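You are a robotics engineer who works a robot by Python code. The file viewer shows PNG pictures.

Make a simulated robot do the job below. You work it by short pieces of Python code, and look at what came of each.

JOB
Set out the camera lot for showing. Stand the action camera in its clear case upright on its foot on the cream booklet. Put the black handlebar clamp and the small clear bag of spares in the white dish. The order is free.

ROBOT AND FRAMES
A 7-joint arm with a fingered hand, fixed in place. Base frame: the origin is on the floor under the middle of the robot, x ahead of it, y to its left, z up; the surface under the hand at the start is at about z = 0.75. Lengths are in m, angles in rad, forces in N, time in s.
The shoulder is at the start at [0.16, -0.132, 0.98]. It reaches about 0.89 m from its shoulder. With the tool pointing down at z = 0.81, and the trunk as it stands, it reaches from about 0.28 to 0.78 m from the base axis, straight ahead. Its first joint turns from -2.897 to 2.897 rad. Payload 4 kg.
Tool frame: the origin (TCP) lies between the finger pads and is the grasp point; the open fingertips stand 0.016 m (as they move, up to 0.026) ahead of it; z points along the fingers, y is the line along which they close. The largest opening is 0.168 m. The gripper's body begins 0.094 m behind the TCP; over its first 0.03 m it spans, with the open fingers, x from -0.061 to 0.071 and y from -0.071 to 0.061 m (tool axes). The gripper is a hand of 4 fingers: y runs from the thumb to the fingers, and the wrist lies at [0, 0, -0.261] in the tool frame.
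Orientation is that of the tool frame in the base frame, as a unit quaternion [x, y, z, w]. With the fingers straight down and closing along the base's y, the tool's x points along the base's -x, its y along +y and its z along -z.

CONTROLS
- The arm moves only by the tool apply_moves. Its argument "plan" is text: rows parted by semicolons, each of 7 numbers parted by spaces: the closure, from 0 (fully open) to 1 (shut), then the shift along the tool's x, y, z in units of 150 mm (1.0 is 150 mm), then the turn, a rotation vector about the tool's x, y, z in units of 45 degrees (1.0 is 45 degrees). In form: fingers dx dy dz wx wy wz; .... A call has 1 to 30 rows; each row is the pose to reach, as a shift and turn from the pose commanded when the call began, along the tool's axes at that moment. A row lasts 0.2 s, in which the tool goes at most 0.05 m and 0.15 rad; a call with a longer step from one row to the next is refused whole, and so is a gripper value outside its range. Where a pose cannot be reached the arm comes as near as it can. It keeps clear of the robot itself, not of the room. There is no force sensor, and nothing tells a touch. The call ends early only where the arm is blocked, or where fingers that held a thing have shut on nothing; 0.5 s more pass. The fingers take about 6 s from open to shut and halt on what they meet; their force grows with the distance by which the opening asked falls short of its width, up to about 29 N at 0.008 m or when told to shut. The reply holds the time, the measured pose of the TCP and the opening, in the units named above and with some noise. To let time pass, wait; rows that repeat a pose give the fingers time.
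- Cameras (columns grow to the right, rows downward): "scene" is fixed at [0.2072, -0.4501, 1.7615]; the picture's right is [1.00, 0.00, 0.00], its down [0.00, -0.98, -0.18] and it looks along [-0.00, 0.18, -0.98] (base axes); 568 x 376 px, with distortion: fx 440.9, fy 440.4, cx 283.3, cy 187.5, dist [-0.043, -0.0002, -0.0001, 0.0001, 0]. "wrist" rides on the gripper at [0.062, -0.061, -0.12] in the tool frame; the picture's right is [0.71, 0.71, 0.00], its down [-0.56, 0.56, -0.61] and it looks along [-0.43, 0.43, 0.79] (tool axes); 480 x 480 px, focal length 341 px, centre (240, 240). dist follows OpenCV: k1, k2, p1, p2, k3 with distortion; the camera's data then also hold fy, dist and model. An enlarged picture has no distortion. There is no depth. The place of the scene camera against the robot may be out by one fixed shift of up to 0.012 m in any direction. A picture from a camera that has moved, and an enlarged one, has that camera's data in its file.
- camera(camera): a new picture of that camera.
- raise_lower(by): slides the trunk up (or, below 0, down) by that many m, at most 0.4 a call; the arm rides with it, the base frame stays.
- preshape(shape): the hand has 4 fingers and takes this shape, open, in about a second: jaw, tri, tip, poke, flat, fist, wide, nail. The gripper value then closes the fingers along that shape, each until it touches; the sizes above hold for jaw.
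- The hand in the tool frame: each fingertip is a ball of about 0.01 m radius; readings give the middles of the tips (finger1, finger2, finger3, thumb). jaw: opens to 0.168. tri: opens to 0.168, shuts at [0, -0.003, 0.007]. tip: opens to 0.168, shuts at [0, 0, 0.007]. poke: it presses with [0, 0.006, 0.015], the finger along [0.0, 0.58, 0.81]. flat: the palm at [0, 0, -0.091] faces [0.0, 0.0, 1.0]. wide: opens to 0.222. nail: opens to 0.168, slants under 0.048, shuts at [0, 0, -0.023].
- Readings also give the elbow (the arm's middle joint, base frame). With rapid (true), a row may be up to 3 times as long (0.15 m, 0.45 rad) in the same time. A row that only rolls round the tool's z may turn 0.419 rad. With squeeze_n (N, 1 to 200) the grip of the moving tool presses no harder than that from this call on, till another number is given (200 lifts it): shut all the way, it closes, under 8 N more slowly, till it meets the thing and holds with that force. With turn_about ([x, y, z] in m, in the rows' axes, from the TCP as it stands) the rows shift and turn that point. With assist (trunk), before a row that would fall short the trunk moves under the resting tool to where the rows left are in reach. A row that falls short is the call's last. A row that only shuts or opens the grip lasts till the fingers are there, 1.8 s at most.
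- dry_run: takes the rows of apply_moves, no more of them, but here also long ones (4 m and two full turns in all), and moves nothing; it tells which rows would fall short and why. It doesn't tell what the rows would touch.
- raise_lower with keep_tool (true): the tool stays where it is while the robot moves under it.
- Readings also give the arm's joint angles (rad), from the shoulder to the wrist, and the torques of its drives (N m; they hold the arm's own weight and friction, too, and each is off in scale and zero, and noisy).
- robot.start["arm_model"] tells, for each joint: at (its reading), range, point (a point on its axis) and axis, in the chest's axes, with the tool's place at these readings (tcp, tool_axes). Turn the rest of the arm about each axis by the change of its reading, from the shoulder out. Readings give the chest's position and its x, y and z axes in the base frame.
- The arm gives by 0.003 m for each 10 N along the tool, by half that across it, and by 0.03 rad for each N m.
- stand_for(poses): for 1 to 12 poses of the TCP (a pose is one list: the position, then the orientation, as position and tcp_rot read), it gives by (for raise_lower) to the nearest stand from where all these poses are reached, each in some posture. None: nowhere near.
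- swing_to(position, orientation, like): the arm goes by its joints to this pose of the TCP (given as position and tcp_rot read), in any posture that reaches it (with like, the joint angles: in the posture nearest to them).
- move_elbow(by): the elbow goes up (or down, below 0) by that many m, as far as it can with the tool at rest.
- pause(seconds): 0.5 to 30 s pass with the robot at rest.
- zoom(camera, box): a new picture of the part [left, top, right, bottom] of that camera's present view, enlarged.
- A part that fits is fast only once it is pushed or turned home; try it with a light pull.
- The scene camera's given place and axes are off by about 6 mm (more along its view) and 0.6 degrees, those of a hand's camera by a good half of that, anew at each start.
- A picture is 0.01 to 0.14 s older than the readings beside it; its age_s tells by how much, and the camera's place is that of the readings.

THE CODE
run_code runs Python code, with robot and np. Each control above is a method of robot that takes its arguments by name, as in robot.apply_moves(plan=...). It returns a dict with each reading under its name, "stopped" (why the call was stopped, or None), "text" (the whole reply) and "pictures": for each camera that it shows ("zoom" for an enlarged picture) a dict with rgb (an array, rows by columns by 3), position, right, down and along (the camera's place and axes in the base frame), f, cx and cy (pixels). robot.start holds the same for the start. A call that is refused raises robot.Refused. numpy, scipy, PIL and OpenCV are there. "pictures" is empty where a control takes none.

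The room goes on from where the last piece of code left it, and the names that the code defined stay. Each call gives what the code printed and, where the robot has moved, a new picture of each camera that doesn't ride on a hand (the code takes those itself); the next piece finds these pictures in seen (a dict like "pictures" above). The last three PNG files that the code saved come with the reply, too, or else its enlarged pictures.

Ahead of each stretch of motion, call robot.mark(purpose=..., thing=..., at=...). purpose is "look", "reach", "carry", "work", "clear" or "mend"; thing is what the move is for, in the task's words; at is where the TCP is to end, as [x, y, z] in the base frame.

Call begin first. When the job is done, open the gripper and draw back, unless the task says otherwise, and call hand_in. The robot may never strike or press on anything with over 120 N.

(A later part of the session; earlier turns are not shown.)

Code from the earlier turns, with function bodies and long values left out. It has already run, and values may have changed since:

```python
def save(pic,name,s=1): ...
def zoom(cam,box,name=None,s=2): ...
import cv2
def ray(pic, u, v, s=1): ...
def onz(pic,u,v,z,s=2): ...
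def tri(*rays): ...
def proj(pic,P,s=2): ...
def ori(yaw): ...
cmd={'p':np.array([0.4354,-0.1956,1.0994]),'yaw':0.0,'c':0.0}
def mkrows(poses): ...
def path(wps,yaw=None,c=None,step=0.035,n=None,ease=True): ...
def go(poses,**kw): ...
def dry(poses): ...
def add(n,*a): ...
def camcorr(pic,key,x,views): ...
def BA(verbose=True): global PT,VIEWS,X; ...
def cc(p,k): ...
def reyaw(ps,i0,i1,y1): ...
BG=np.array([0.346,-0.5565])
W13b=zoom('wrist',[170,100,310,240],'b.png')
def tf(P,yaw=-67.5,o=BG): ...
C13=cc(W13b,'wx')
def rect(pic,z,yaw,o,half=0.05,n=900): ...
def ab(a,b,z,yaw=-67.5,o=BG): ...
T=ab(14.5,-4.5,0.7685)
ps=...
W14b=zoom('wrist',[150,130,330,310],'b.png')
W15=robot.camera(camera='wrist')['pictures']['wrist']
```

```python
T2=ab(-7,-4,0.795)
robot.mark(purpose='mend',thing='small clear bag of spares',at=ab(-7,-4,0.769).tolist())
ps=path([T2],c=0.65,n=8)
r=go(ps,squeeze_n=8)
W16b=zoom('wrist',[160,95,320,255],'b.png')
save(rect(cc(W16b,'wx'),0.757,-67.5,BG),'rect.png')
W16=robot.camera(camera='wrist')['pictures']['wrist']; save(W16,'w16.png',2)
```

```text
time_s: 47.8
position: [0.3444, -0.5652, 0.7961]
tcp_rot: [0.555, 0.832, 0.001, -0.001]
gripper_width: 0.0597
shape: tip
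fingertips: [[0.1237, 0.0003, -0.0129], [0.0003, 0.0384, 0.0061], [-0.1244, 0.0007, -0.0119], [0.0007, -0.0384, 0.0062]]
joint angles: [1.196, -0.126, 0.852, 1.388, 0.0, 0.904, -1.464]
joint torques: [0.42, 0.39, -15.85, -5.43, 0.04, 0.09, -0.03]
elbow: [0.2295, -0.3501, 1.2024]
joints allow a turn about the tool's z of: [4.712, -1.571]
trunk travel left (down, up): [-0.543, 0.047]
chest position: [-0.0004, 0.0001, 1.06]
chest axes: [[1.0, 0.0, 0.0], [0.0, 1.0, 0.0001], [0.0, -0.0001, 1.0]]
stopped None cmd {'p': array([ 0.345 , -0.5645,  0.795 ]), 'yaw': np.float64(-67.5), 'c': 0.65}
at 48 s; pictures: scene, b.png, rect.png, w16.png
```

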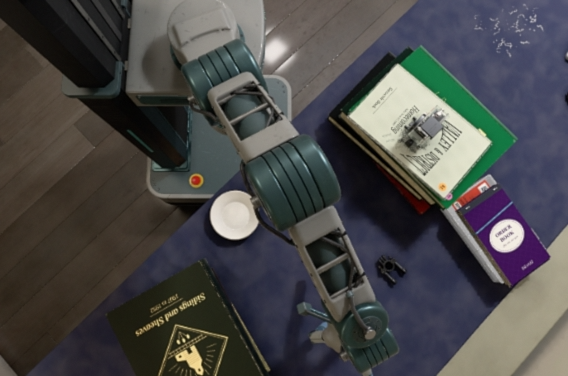

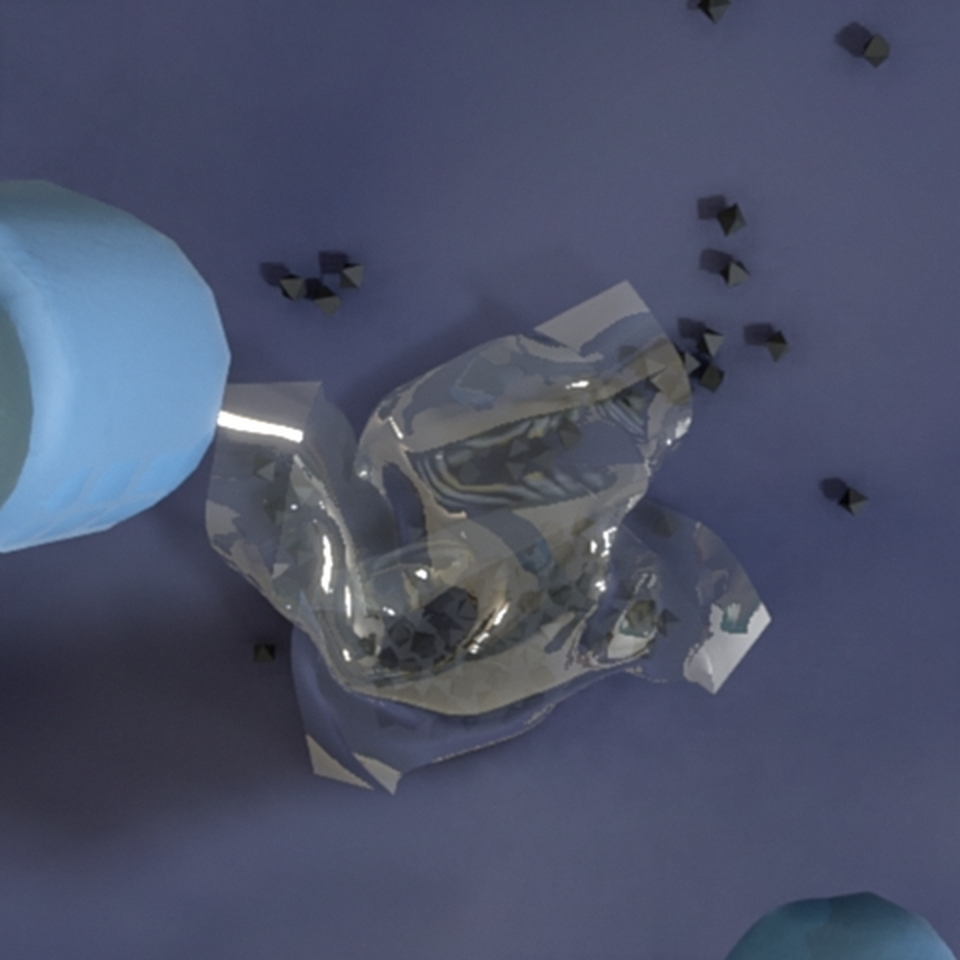

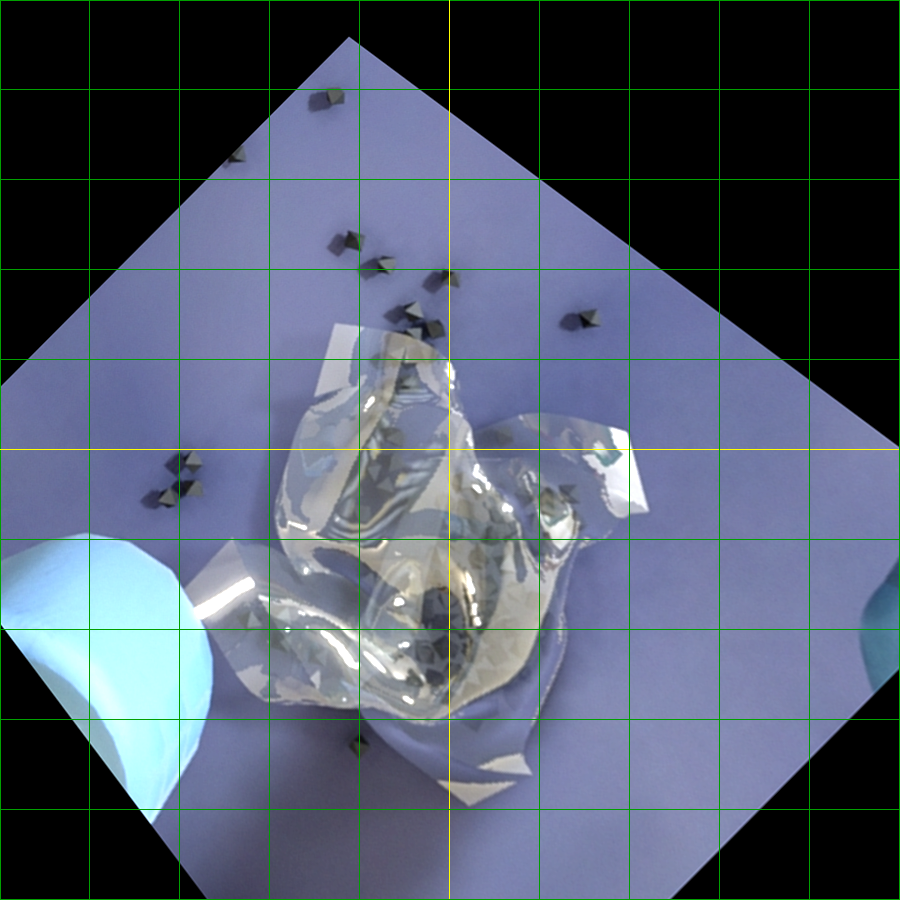

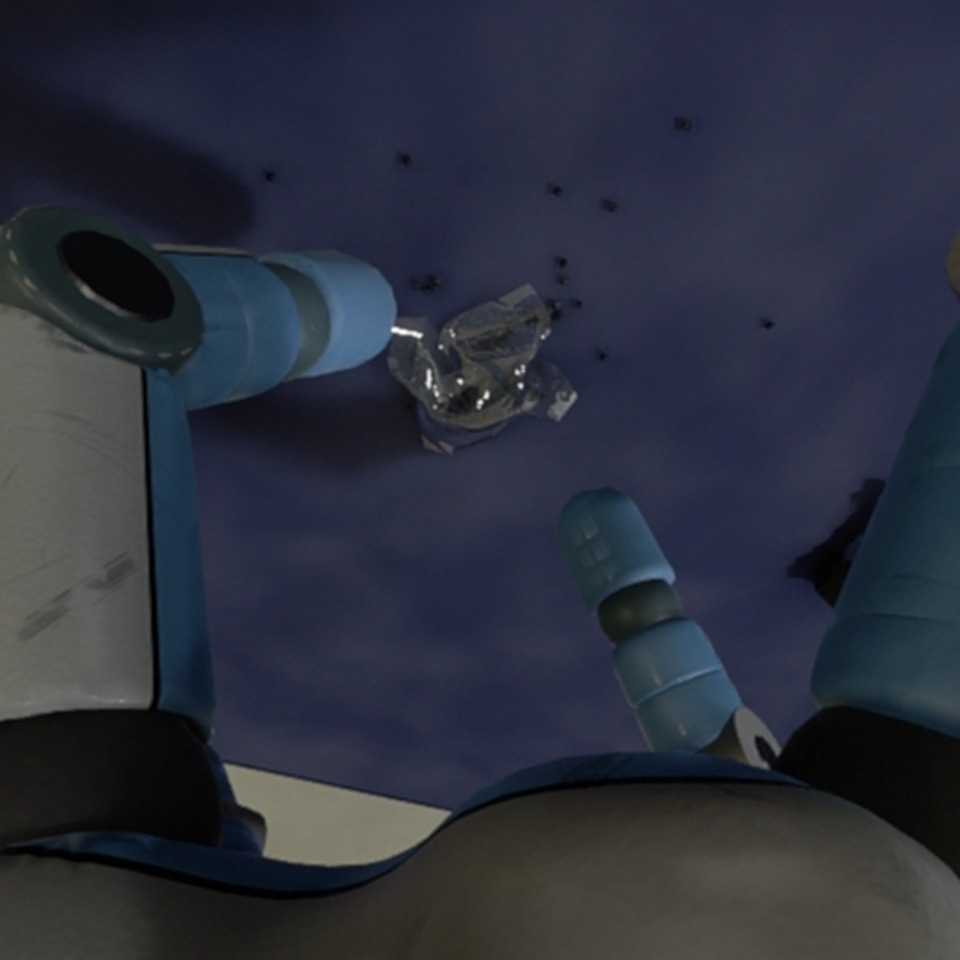

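```python
T=ab(-7.5,-3,0.769)
robot.mark(purpose='mend',thing='small clear bag of spares',at=T.tolist())
ps=[(ab(-7.5,-3,z),-67.5,c) for z,c in ((0.787,0.67),(0.779,0.69),(0.773,0.70),(0.769,0.70))]
ps+=[(ab(-7.5,-3,z),-67.5,c) for z,c in zip(np.linspace(0.769,0.7705,8),np.linspace(0.73,0.91,8))]
r=go(ps,squeeze_n=3)
W17b=zoom('wrist',[160,120,320,280],'b.png')
save(rect(cc(W17b,'wx'),0.763,-67.5,T[:2]),'rect.png')
```

```text
time_s: 53.4
position: [0.3454, -0.5638, 0.7702]
tcp_rot: [0.555, 0.832, 0.001, -0.001]
gripper_width: 0.0204
shape: tip
fingertips: [[0.1169, -0.0002, -0.0067], [0.0001, 0.0148, 0.0054], [-0.1145, 0.0003, -0.0044], [-0.0009, -0.0175, 0.0052]]
joint angles: [1.192, -0.122, 0.908, 1.384, 0.0, 0.852, -1.463]
joint torques: [0.21, 0.18, -16.39, -5.05, 0.05, 0.04, 0.0]
elbow: [0.2332, -0.3544, 1.1919]
joints allow a turn about the tool's z of: [4.712, -1.571]
trunk travel left (down, up): [-0.543, 0.047]
chest position: [-0.0004, 0.0002, 1.06]
chest axes: [[1.0, 0.0, 0.0], [0.0, 1.0, 0.0001], [0.0, -0.0001, 1.0]]
stopped None cmd {'p': array([ 0.3461, -0.5646,  0.7705]), 'yaw': -67.5, 'c': np.float64(0.91)}
at 54 s; pictures: scene, b.png, rect.png
```

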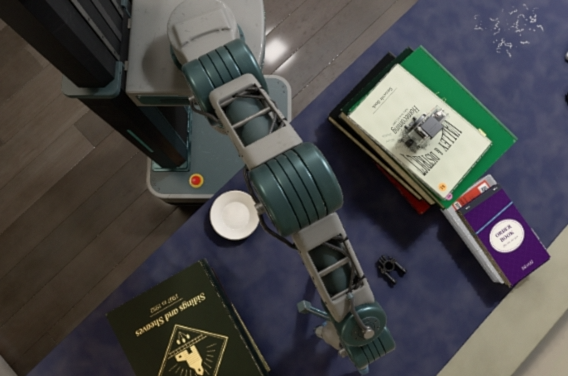

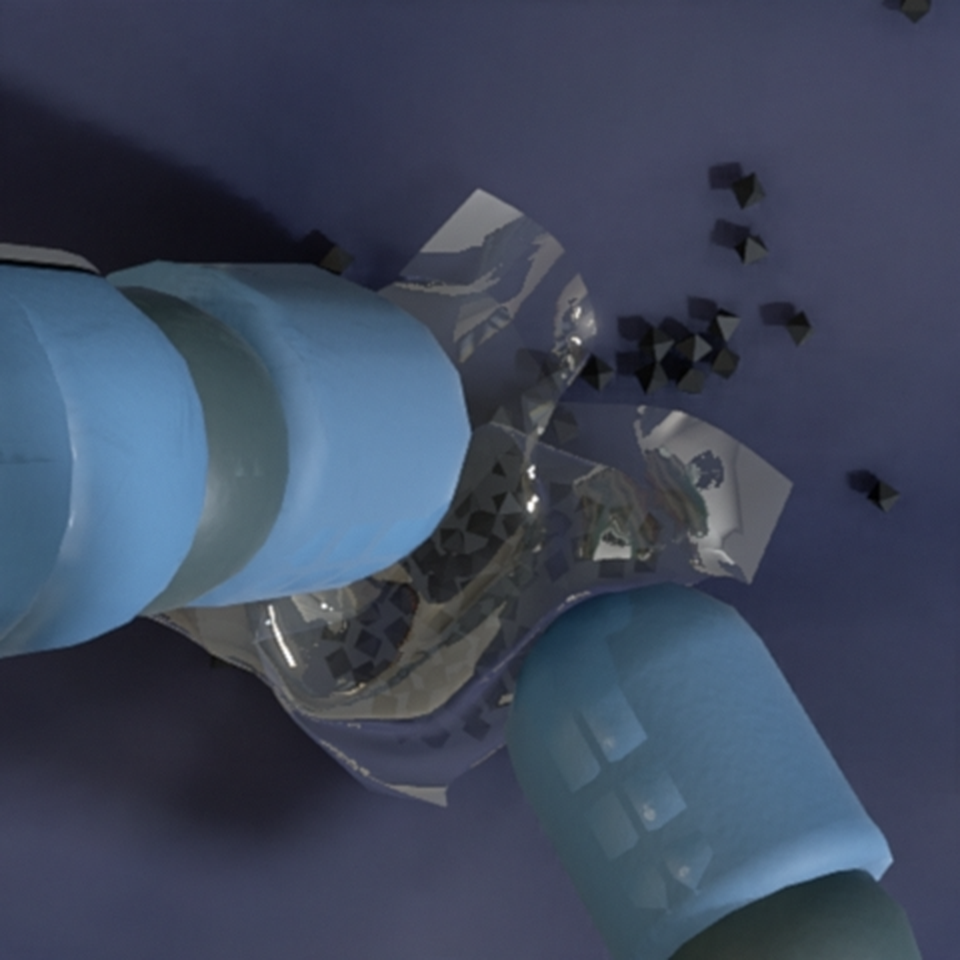

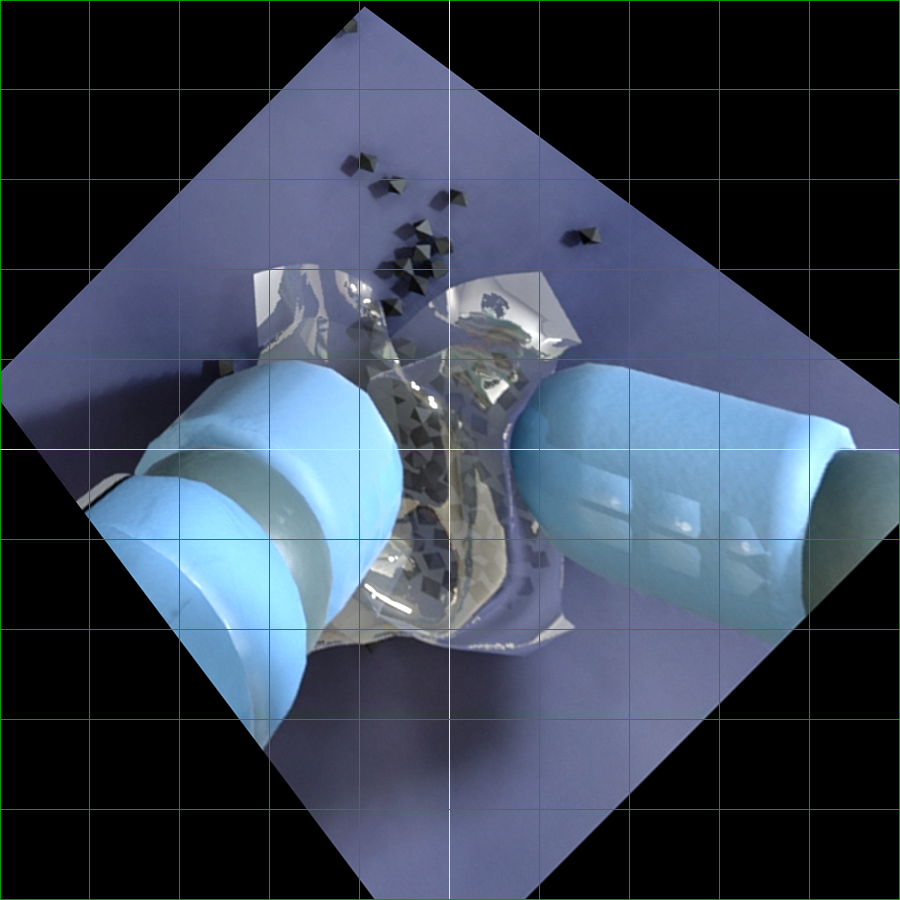

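```python
robot.mark(purpose='carry',thing='small clear bag of spares',at=[0.113,-0.342,0.78])
ps=[(ab(-7.5,-3,0.7705),-67.5,1.0)]+[(ab(-7.5,-3,z),-67.5,1.0) for z in (0.773,0.779,0.787,0.797)]
r=go(ps,squeeze_n=2)
W18=robot.camera(camera='wrist')['pictures']['wrist']; save(W18,'w18.png',2)
```

```text
time_s: 55.5
position: [0.3465, -0.5638, 0.7946]
tcp_rot: [0.555, 0.832, 0.001, -0.001]
gripper_width: 0.0054
shape: tip
fingertips: [[0.1239, 0.0003, -0.0117], [-0.0002, 0.0129, 0.0068], [-0.1225, 0.0005, -0.0116], [0.0004, -0.0126, 0.0068]]
joint angles: [1.19, -0.119, 0.848, 1.391, 0.0, 0.904, -1.464]
joint torques: [0.28, 0.35, -15.93, -5.57, 0.01, 0.09, 0.0]
elbow: [0.2294, -0.348, 1.2079]
joints allow a turn about the tool's z of: [4.712, -1.571]
trunk travel left (down, up): [-0.544, 0.046]
chest position: [-0.0004, -0.0, 1.06]
chest axes: [[1.0, 0.0, 0.0], [0.0, 1.0, 0.0002], [0.0, -0.0002, 1.0]]
stopped in row 5: the held thing left the tool; the commanded pose is now the measured one
stopped stopped in row 5: the held thing left the tool; the commanded pose is now the measured one cmd {'p': array([ 0.3461, -0.5646,  0.797 ]), 'yaw': -67.5, 'c': 1.0}
at 56 s; pictures: scene, w18.png
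```

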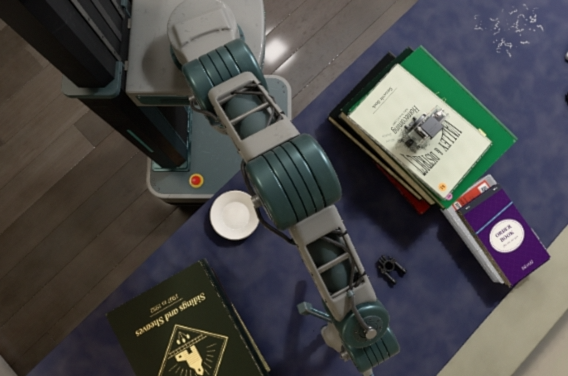

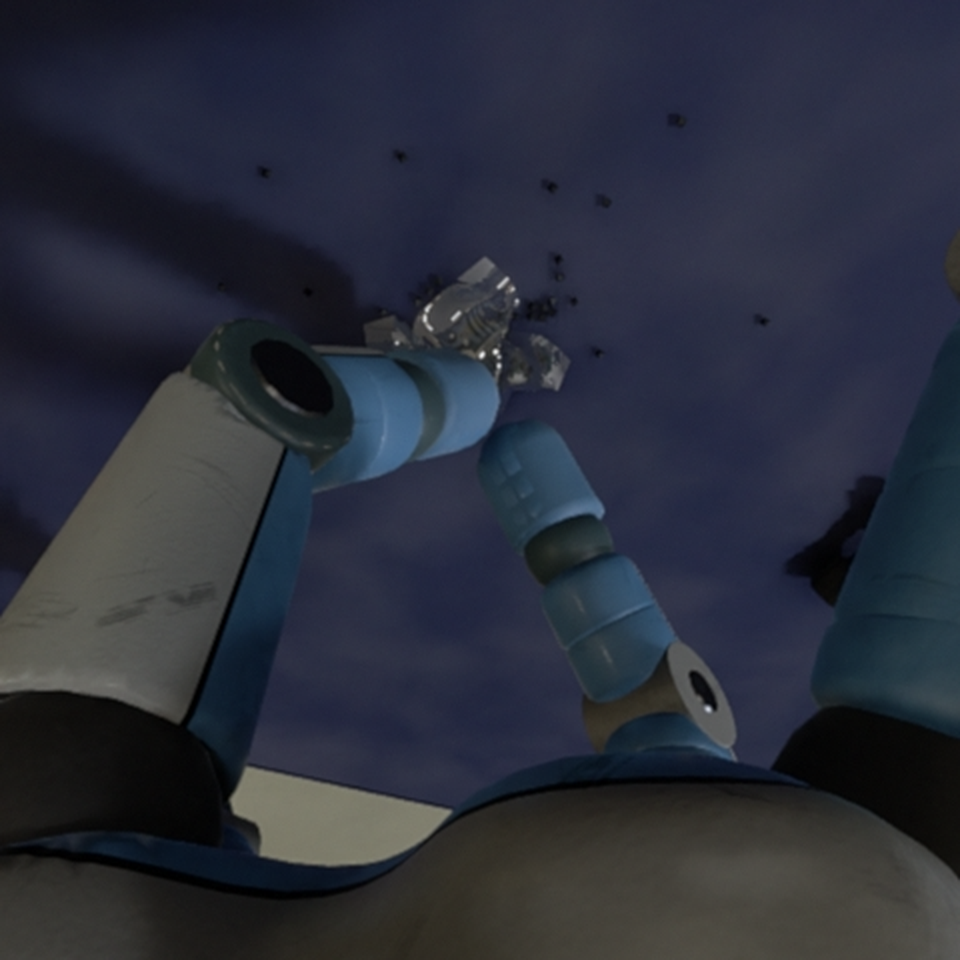

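```python
cmd['p']=np.array(r['position'],float)
robot.mark(purpose='mend',thing='small clear bag of spares',at=ab(-7.5,-3,0.745).tolist())
r=robot.preshape(shape='nail'); print(r['text']); cmd['c']=0.0
W19b=zoom('wrist',[160,95,320,255],'b.png')
save(rect(cc(W19b,'wx'),0.757,-67.5,BG),'rect.png')
W19=robot.camera(camera='wrist')['pictures']['wrist']; save(W19,'w19.png',2)
```

```text
time_s: 57.0
position: [0.3464, -0.5637, 0.7946]
tcp_rot: [0.555, 0.832, 0.001, -0.002]
gripper_width: 0.168
shape: nail
fingertips: [[0.1234, 0.0001, -0.0116], [0.0005, 0.0871, 0.0094], [-0.1225, 0.0005, -0.0116], [0.0, -0.0876, 0.01]]
joint angles: [1.19, -0.119, 0.85, 1.391, 0.0, 0.904, -1.464]
joint torques: [0.39, 0.2, -16.17, -5.4, 0.03, 0.0, 0.01]
elbow: [0.2294, -0.348, 1.2079]
trunk travel left (down, up): [-0.544, 0.046]
chest position: [-0.0004, 0.0001, 1.06]
chest axes: [[1.0, 0.0, 0.0], [0.0, 1.0, 0.0001], [0.0, -0.0001, 1.0]]
at 57 s; pictures: scene, b.png, rect.png, w19.png
```

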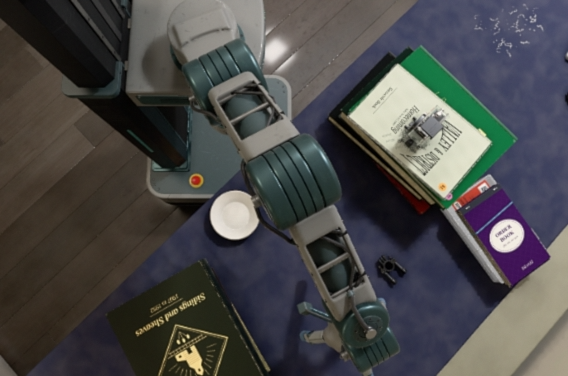

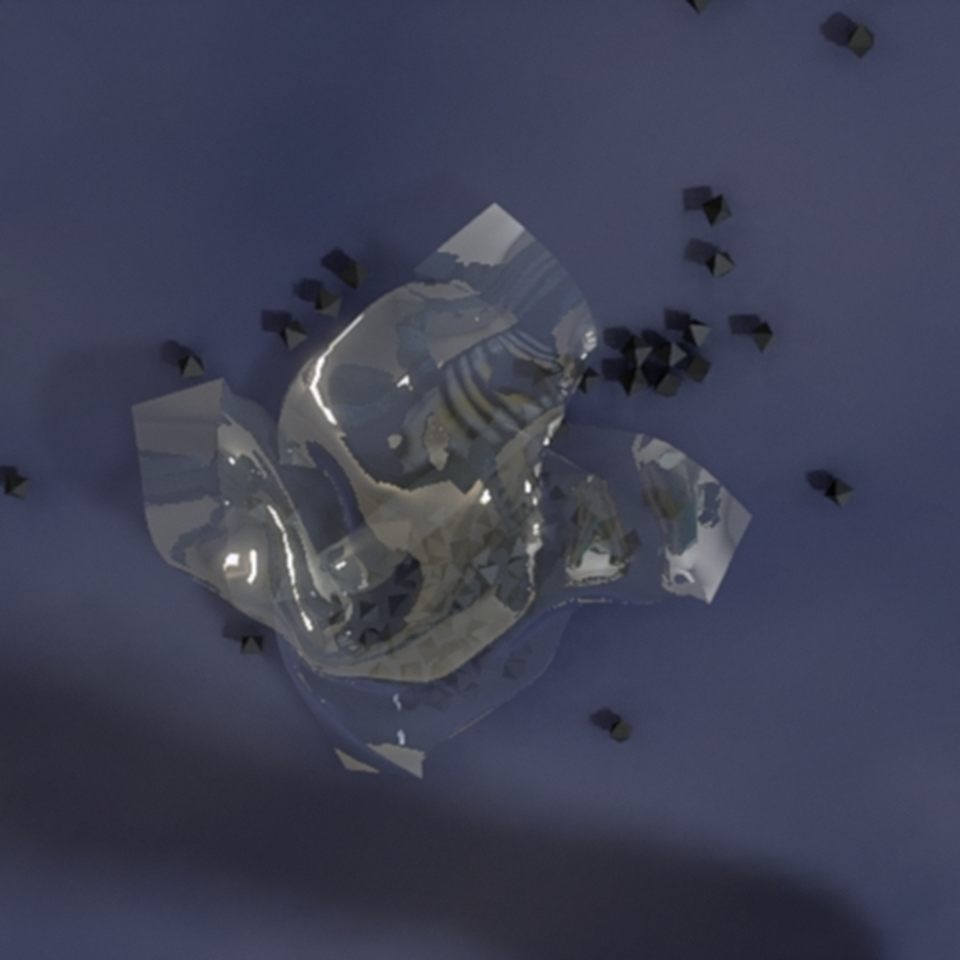

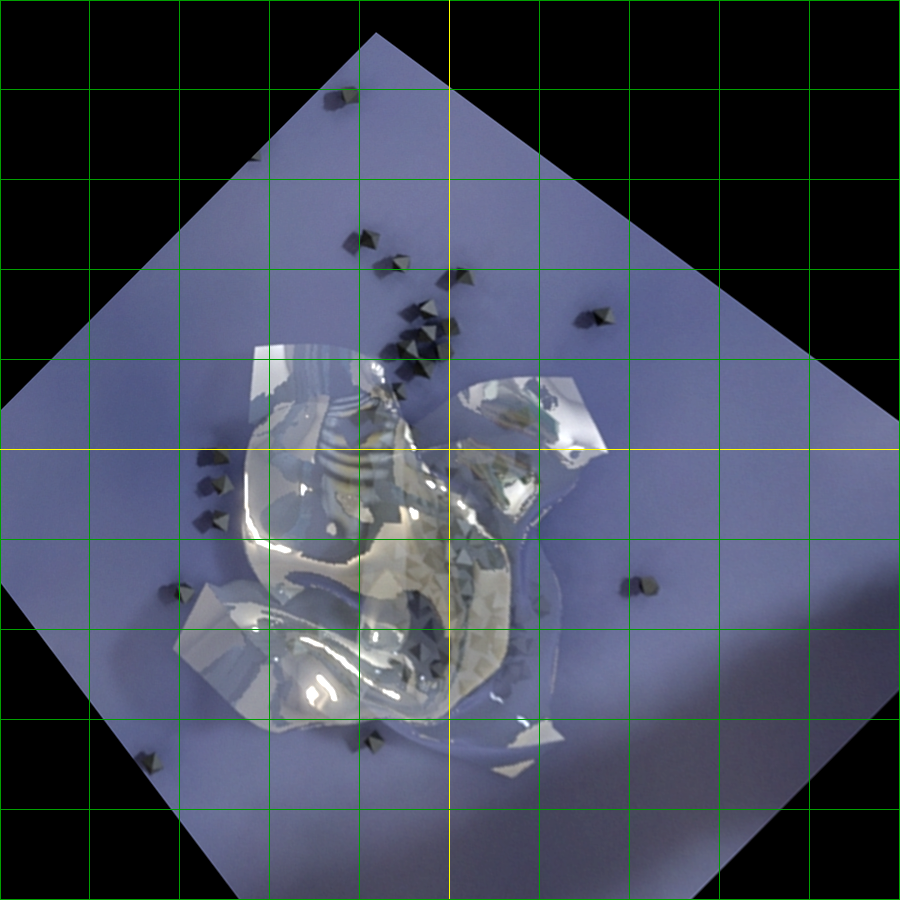

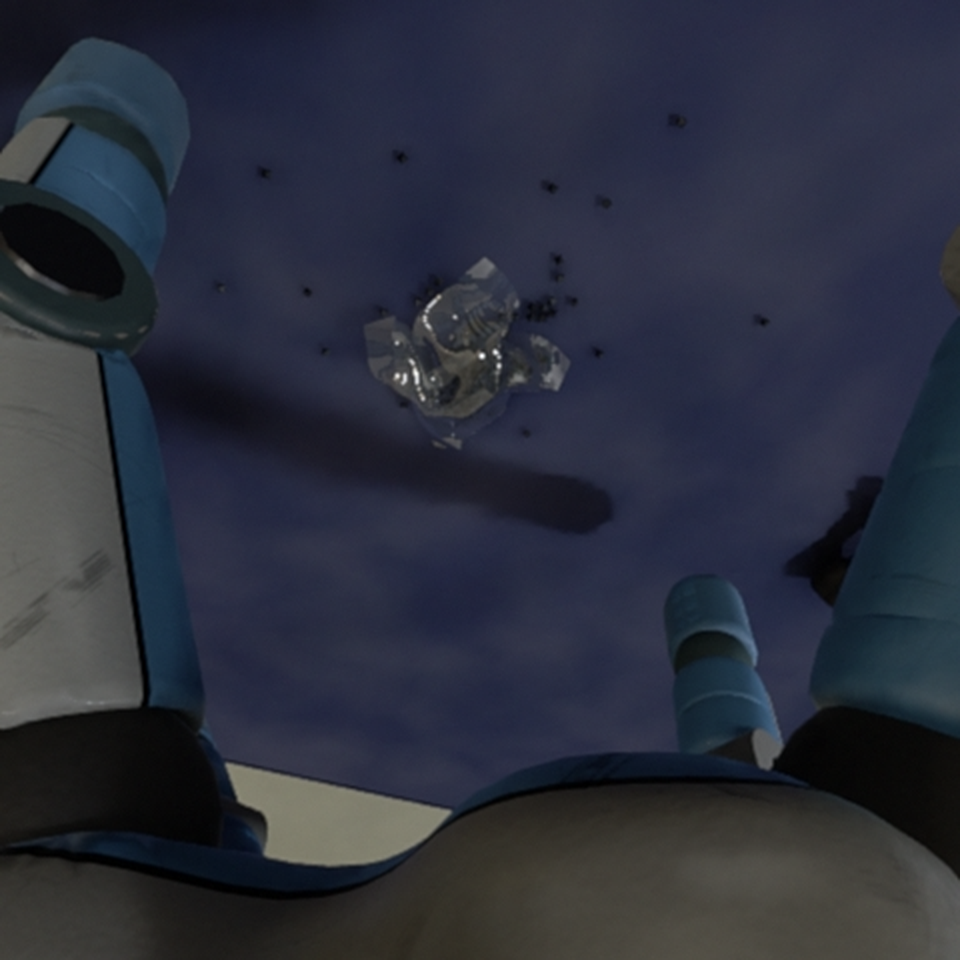

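```python
ps=path([ab(-12,-5.5,0.783)],c=0.728,n=20,ease=False)
r=go(ps,squeeze_n=10)
W20=robot.camera(camera='wrist')['pictures']['wrist']; save(W20,'w20.png',2)
```

```text
time_s: 68.9
position: [0.3454, -0.5697, 0.7826]
tcp_rot: [0.555, 0.832, 0.001, -0.002]
gripper_width: 0.0454
shape: nail
fingertips: [[0.1239, -0.0007, -0.0129], [0.0, 0.0316, -0.0234], [-0.1233, 0.0005, -0.014], [0.0002, -0.0314, -0.0229]]
joint angles: [1.19, -0.113, 0.89, 1.361, 0.0, 0.892, -1.471]
joint torques: [0.42, 0.24, -16.31, -5.3, 0.03, 0.01, 0.0]
elbow: [0.2313, -0.3546, 1.1986]
joints allow a turn about the tool's z of: [4.712, -1.571]
trunk travel left (down, up): [-0.544, 0.046]
chest position: [-0.0004, 0.0001, 1.06]
chest axes: [[1.0, 0.0, 0.0], [0.0, 1.0, 0.0002], [0.0, -0.0002, 1.0]]
stopped None cmd {'p': array([ 0.3455, -0.5697,  0.783 ]), 'yaw': -67.5, 'c': 0.728}
at 69 s; pictures: scene, w20.png
```

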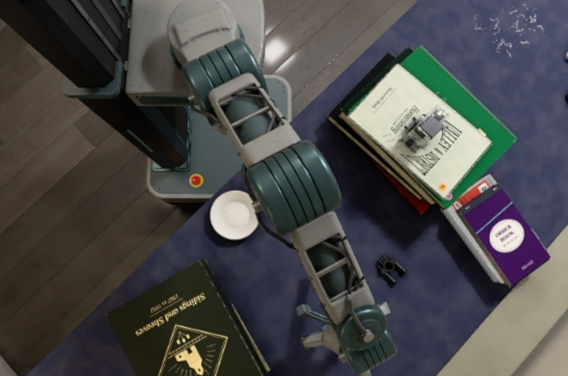

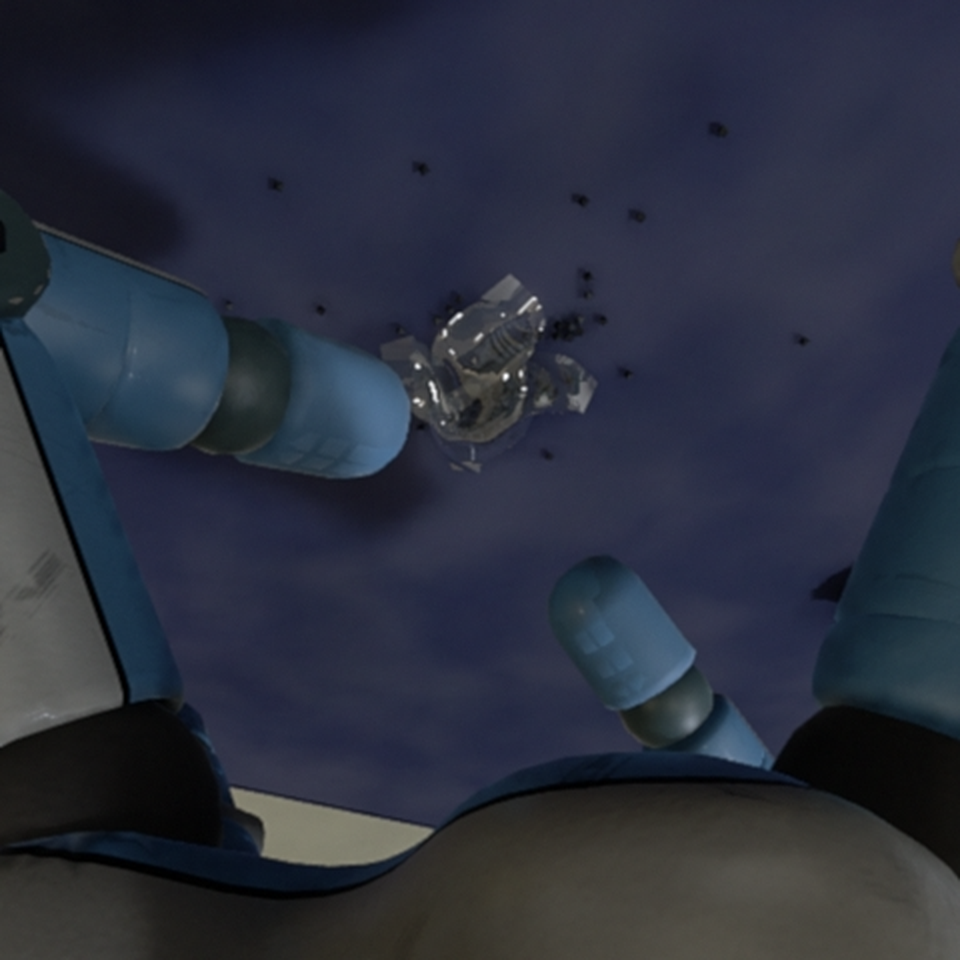

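```python
r=go([(ab(-12,-5.5,z),-67.5,0.728) for z in (0.774,0.763,0.754,0.749,0.746)],squeeze_n=10)
W21=robot.camera(camera='wrist')['pictures']['wrist']; save(W21,'w21.png',2)
b=zoom('wrist',[130,140,350,360],'b.png')
```

```text
time_s: 70.4
position: [0.3443, -0.5688, 0.7475]
tcp_rot: [0.555, 0.832, 0.001, -0.001]
gripper_width: 0.0454
shape: nail
fingertips: [[0.1244, 0.0009, -0.013], [0.0003, 0.0331, -0.0232], [-0.1233, 0.0005, -0.014], [0.0002, -0.0314, -0.0229]]
joint angles: [1.187, -0.106, 0.977, 1.344, 0.0, 0.824, -1.473]
joint torques: [0.22, -0.28, -16.61, -4.95, 0.05, -0.01, 0.04]
elbow: [0.2349, -0.3645, 1.1755]
joints allow a turn about the tool's z of: [4.712, -1.571]
trunk travel left (down, up): [-0.544, 0.046]
chest position: [-0.0004, 0.0001, 1.06]
chest axes: [[1.0, 0.0, 0.0], [0.0, 1.0, 0.0002], [0.0, -0.0002, 1.0]]
stopped None cmd {'p': array([ 0.3455, -0.5697,  0.746 ]), 'yaw': -67.5, 'c': 0.728}
at 71 s; pictures: scene, w21.png, b.png
```

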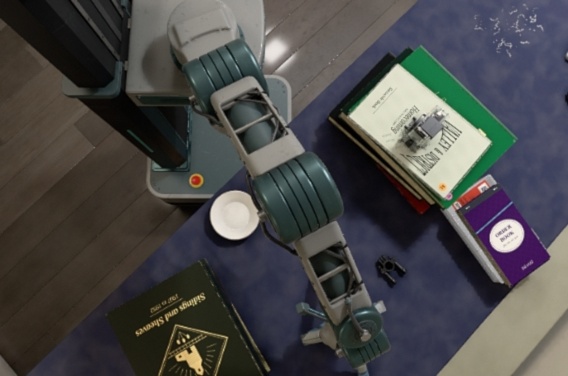

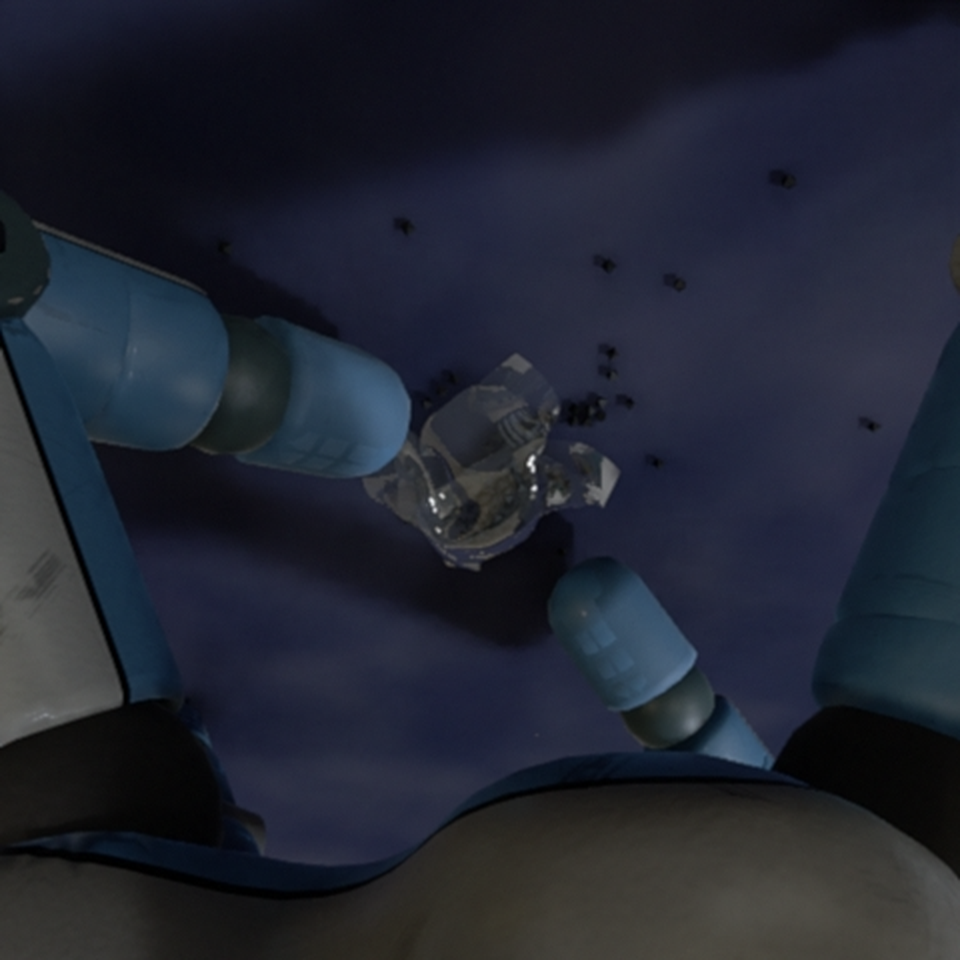

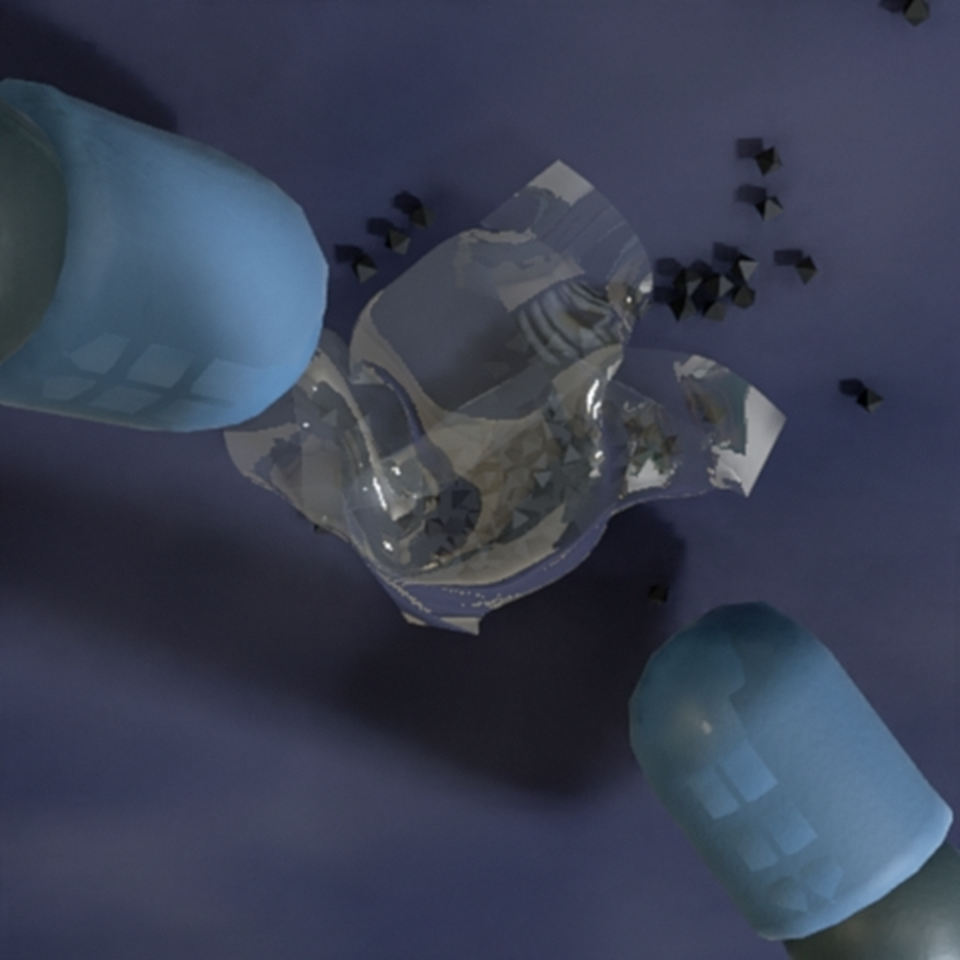

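```python
r=go([(ab(-12,-5.5,z),-67.5,0.728) for z in (0.743,0.741,0.739)],squeeze_n=10)
b=zoom('wrist',[130,140,350,360],'b.png')
```

```text
time_s: 71.6
position: [0.3454, -0.5719, 0.7437]
tcp_rot: [0.555, 0.832, 0.001, -0.001]
gripper_width: 0.0454
shape: nail
fingertips: [[0.1265, -0.0003, -0.0141], [0.0003, 0.0331, -0.0232], [-0.1261, -0.0004, -0.0149], [0.0002, -0.0314, -0.0229]]
joint angles: [1.185, -0.105, 0.991, 1.335, 0.0, 0.819, -1.473]
joint torques: [0.3, 0.18, -13.71, -3.76, 0.03, -0.21, 0.0]
elbow: [0.2355, -0.362, 1.171]
joints allow a turn about the tool's z of: [4.712, -1.571]
trunk travel left (down, up): [-0.544, 0.046]
chest position: [-0.0007, 0.0007, 1.0601]
chest axes: [[1.0, 0.0, 0.0003], [0.0, 1.0, -0.0004], [-0.0003, 0.0004, 1.0]]
stopped None cmd {'p': array([ 0.3455, -0.5697,  0.739 ]), 'yaw': -67.5, 'c': 0.728}
at 72 s; pictures: scene, b.png
```

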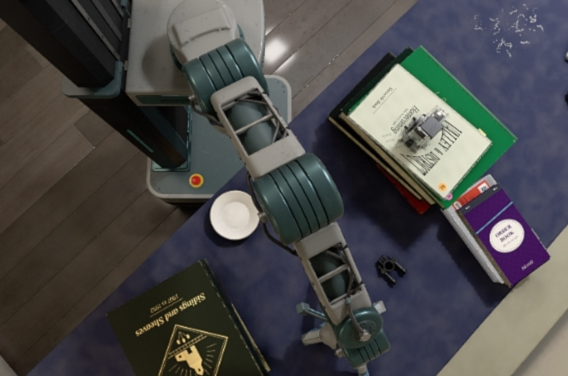

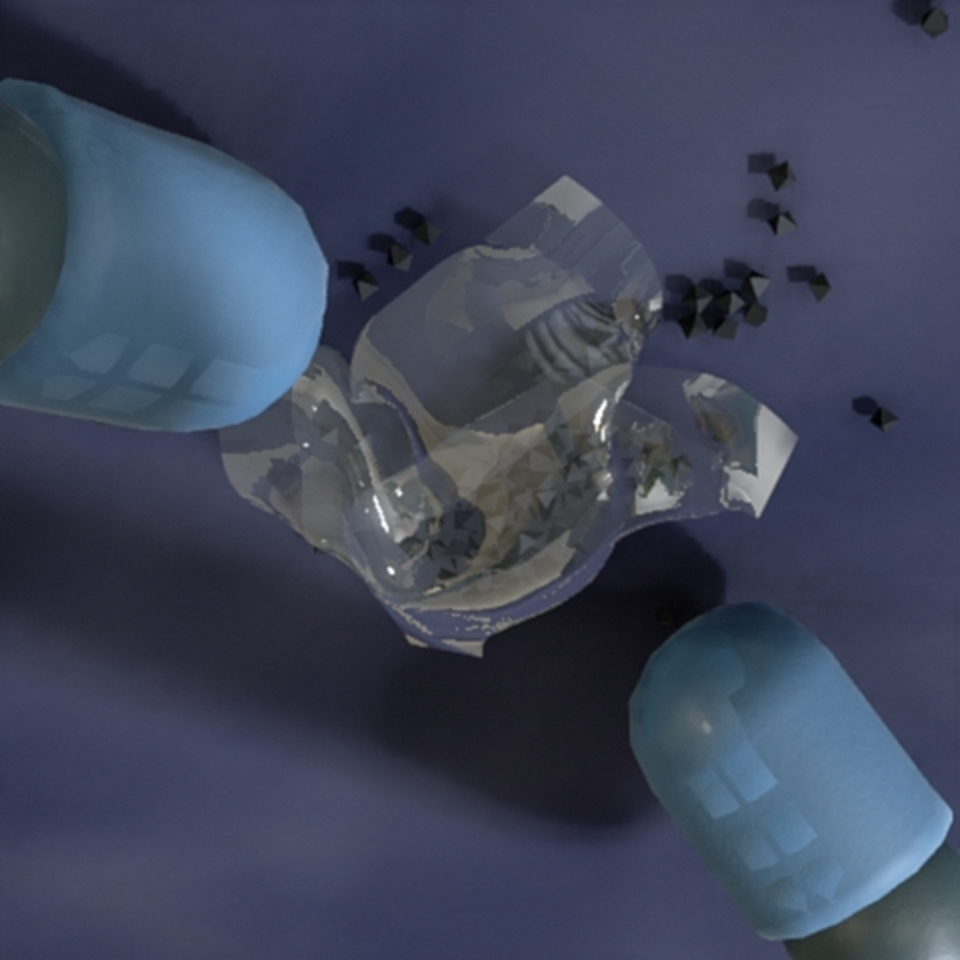

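```python
r=go([(ab(-11,-5.5,z),-67.5,0.728) for z in (0.735,0.731)],squeeze_n=10)
b=zoom('wrist',[130,140,350,360],'b.png')
Zt=zoom('scene',[290,290,380,365],'zt.png')
```

```text
time_s: 72.6
position: [0.3454, -0.5703, 0.7409]
tcp_rot: [0.556, 0.831, 0.001, 0.001]
gripper_width: 0.0454
shape: nail
fingertips: [[0.1259, -0.0003, -0.0166], [0.0003, 0.0331, -0.0232], [-0.1268, -0.0006, -0.0157], [0.0002, -0.0314, -0.0229]]
joint angles: [1.183, -0.103, 0.998, 1.332, -0.002, 0.812, -1.473]
joint torques: [0.21, -0.48, -7.19, -0.7, -0.06, -0.09, 0.0]
elbow: [0.2359, -0.3641, 1.1706]
joints allow a turn about the tool's z of: [4.712, -1.571]
trunk travel left (down, up): [-0.544, 0.046]
chest position: [-0.0006, 0.0002, 1.0607]
chest axes: [[1.0, -0.0001, 0.0009], [0.0001, 1.0, -0.0012], [-0.0009, 0.0012, 1.0]]
stopped None cmd {'p': array([ 0.3451, -0.5688,  0.731 ]), 'yaw': -67.5, 'c': 0.728}
at 73 s; pictures: scene, b.png, zt.png
```

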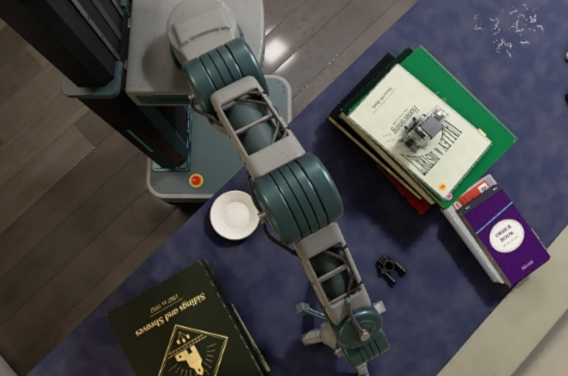

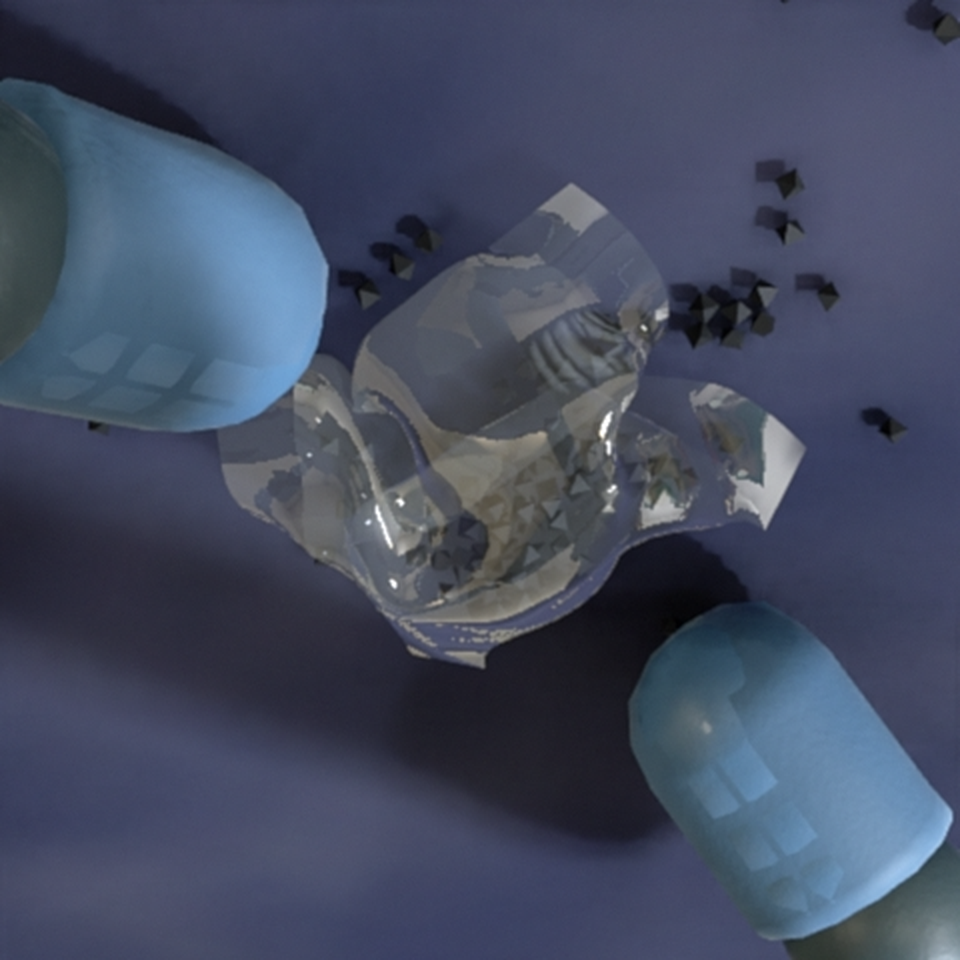

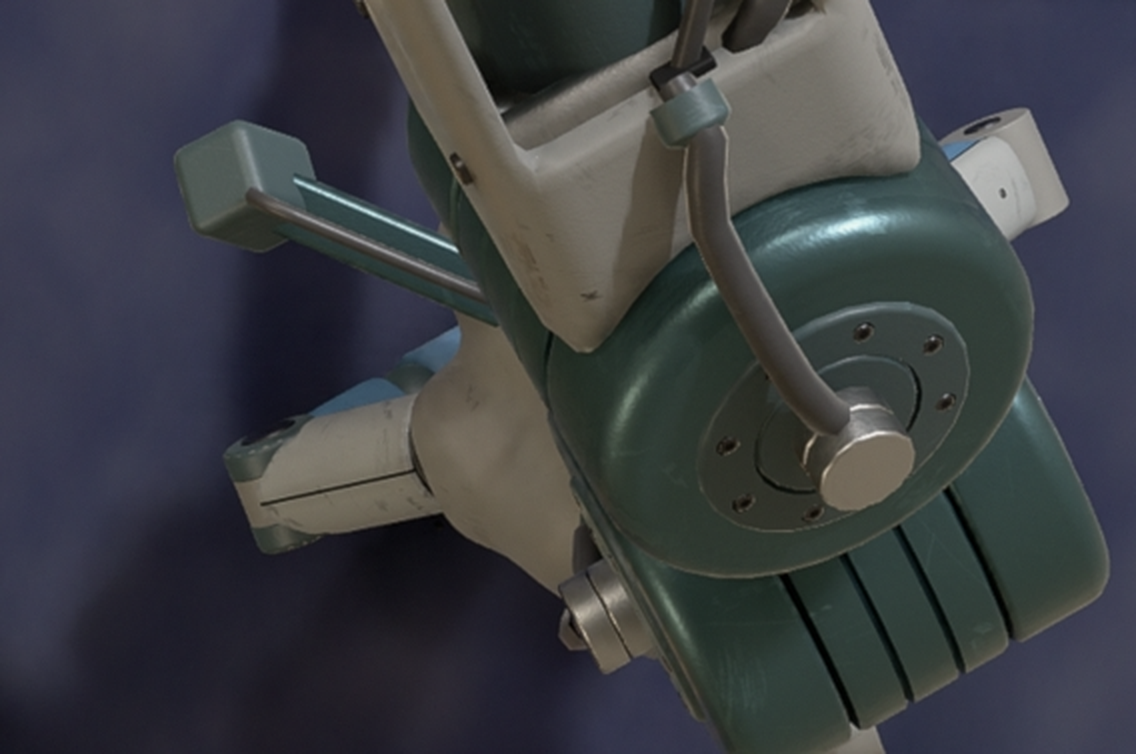

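```python
r=go([(cmd['p'],-67.5,0.93)],squeeze_n=5)
b=zoom('wrist',[130,140,350,360],'b.png')
```

```text
time_s: 73.8
position: [0.3455, -0.5704, 0.7414]
tcp_rot: [0.556, 0.831, 0.001, 0.001]
gripper_width: 0.0164
shape: nail
fingertips: [[0.1259, -0.0003, -0.0166], [0.0005, 0.016, -0.0262], [-0.1264, 0.0005, -0.0155], [0.0, -0.0161, -0.0246]]
joint angles: [1.183, -0.103, 0.998, 1.328, -0.002, 0.815, -1.473]
joint torques: [-0.05, -0.1, -6.95, -0.56, -0.16, -0.12, 0.01]
elbow: [0.2359, -0.3641, 1.1706]
joints allow a turn about the tool's z of: [4.712, -1.571]
trunk travel left (down, up): [-0.544, 0.046]
chest position: [-0.0006, 0.0003, 1.0606]
chest axes: [[1.0, 0.0, 0.0009], [0.0, 1.0, -0.0013], [-0.0009, 0.0013, 1.0]]
stopped None cmd {'p': array([ 0.3451, -0.5688,  0.731 ]), 'yaw': -67.5, 'c': 0.93}
at 74 s; pictures: scene, b.png
```

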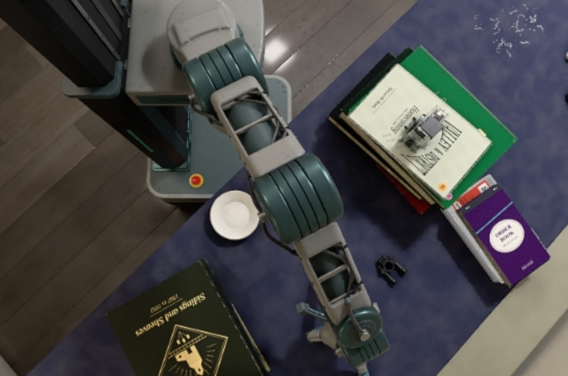

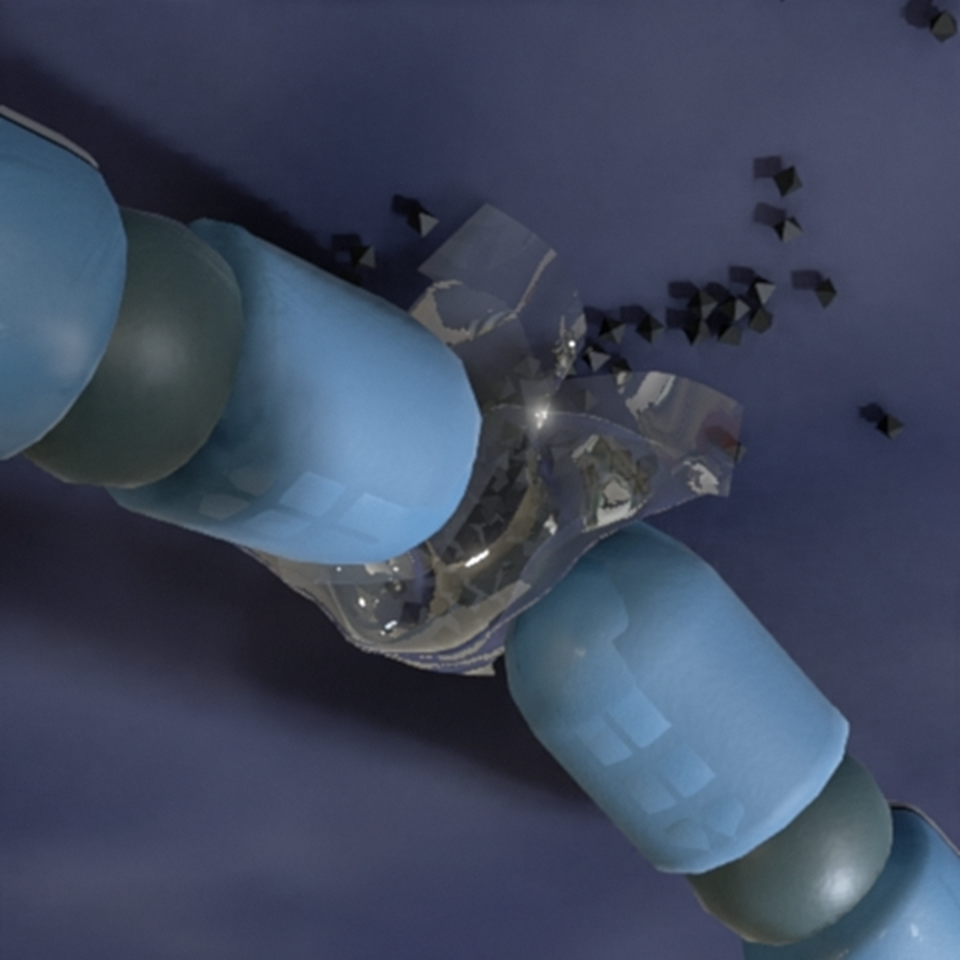

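```python
r=go([(ab(-11,-5.5,z),-67.5,0.93) for z in (0.739,0.747,0.753,0.76)],squeeze_n=5)
b=zoom('wrist',[130,140,350,360],'b.png')
```

```text
time_s: 77.4
position: [0.3453, -0.5699, 0.7614]
tcp_rot: [0.556, 0.831, 0.0, 0.0]
gripper_width: 0.009
shape: nail
fingertips: [[0.1225, 0.0005, -0.0112], [0.0002, 0.0151, -0.0235], [-0.1217, -0.0002, -0.0109], [0.0004, -0.0128, -0.023]]
joint angles: [1.183, -0.103, 0.939, 1.358, 0.0, 0.846, -1.475]
joint torques: [0.0, 0.3, -16.3, -5.39, 0.02, 0.09, 0.01]
elbow: [0.2349, -0.3612, 1.1855]
joints allow a turn about the tool's z of: [4.712, -1.571]
trunk travel left (down, up): [-0.544, 0.046]
chest position: [0.0004, 0.0003, 1.0591]
chest axes: [[1.0, 0.0001, -0.0001], [-0.0001, 1.0, 0.0002], [0.0001, -0.0002, 1.0]]
stopped None cmd {'p': array([ 0.3451, -0.5688,  0.76  ]), 'yaw': -67.5, 'c': 0.93}
at 78 s; pictures: scene, b.png
```

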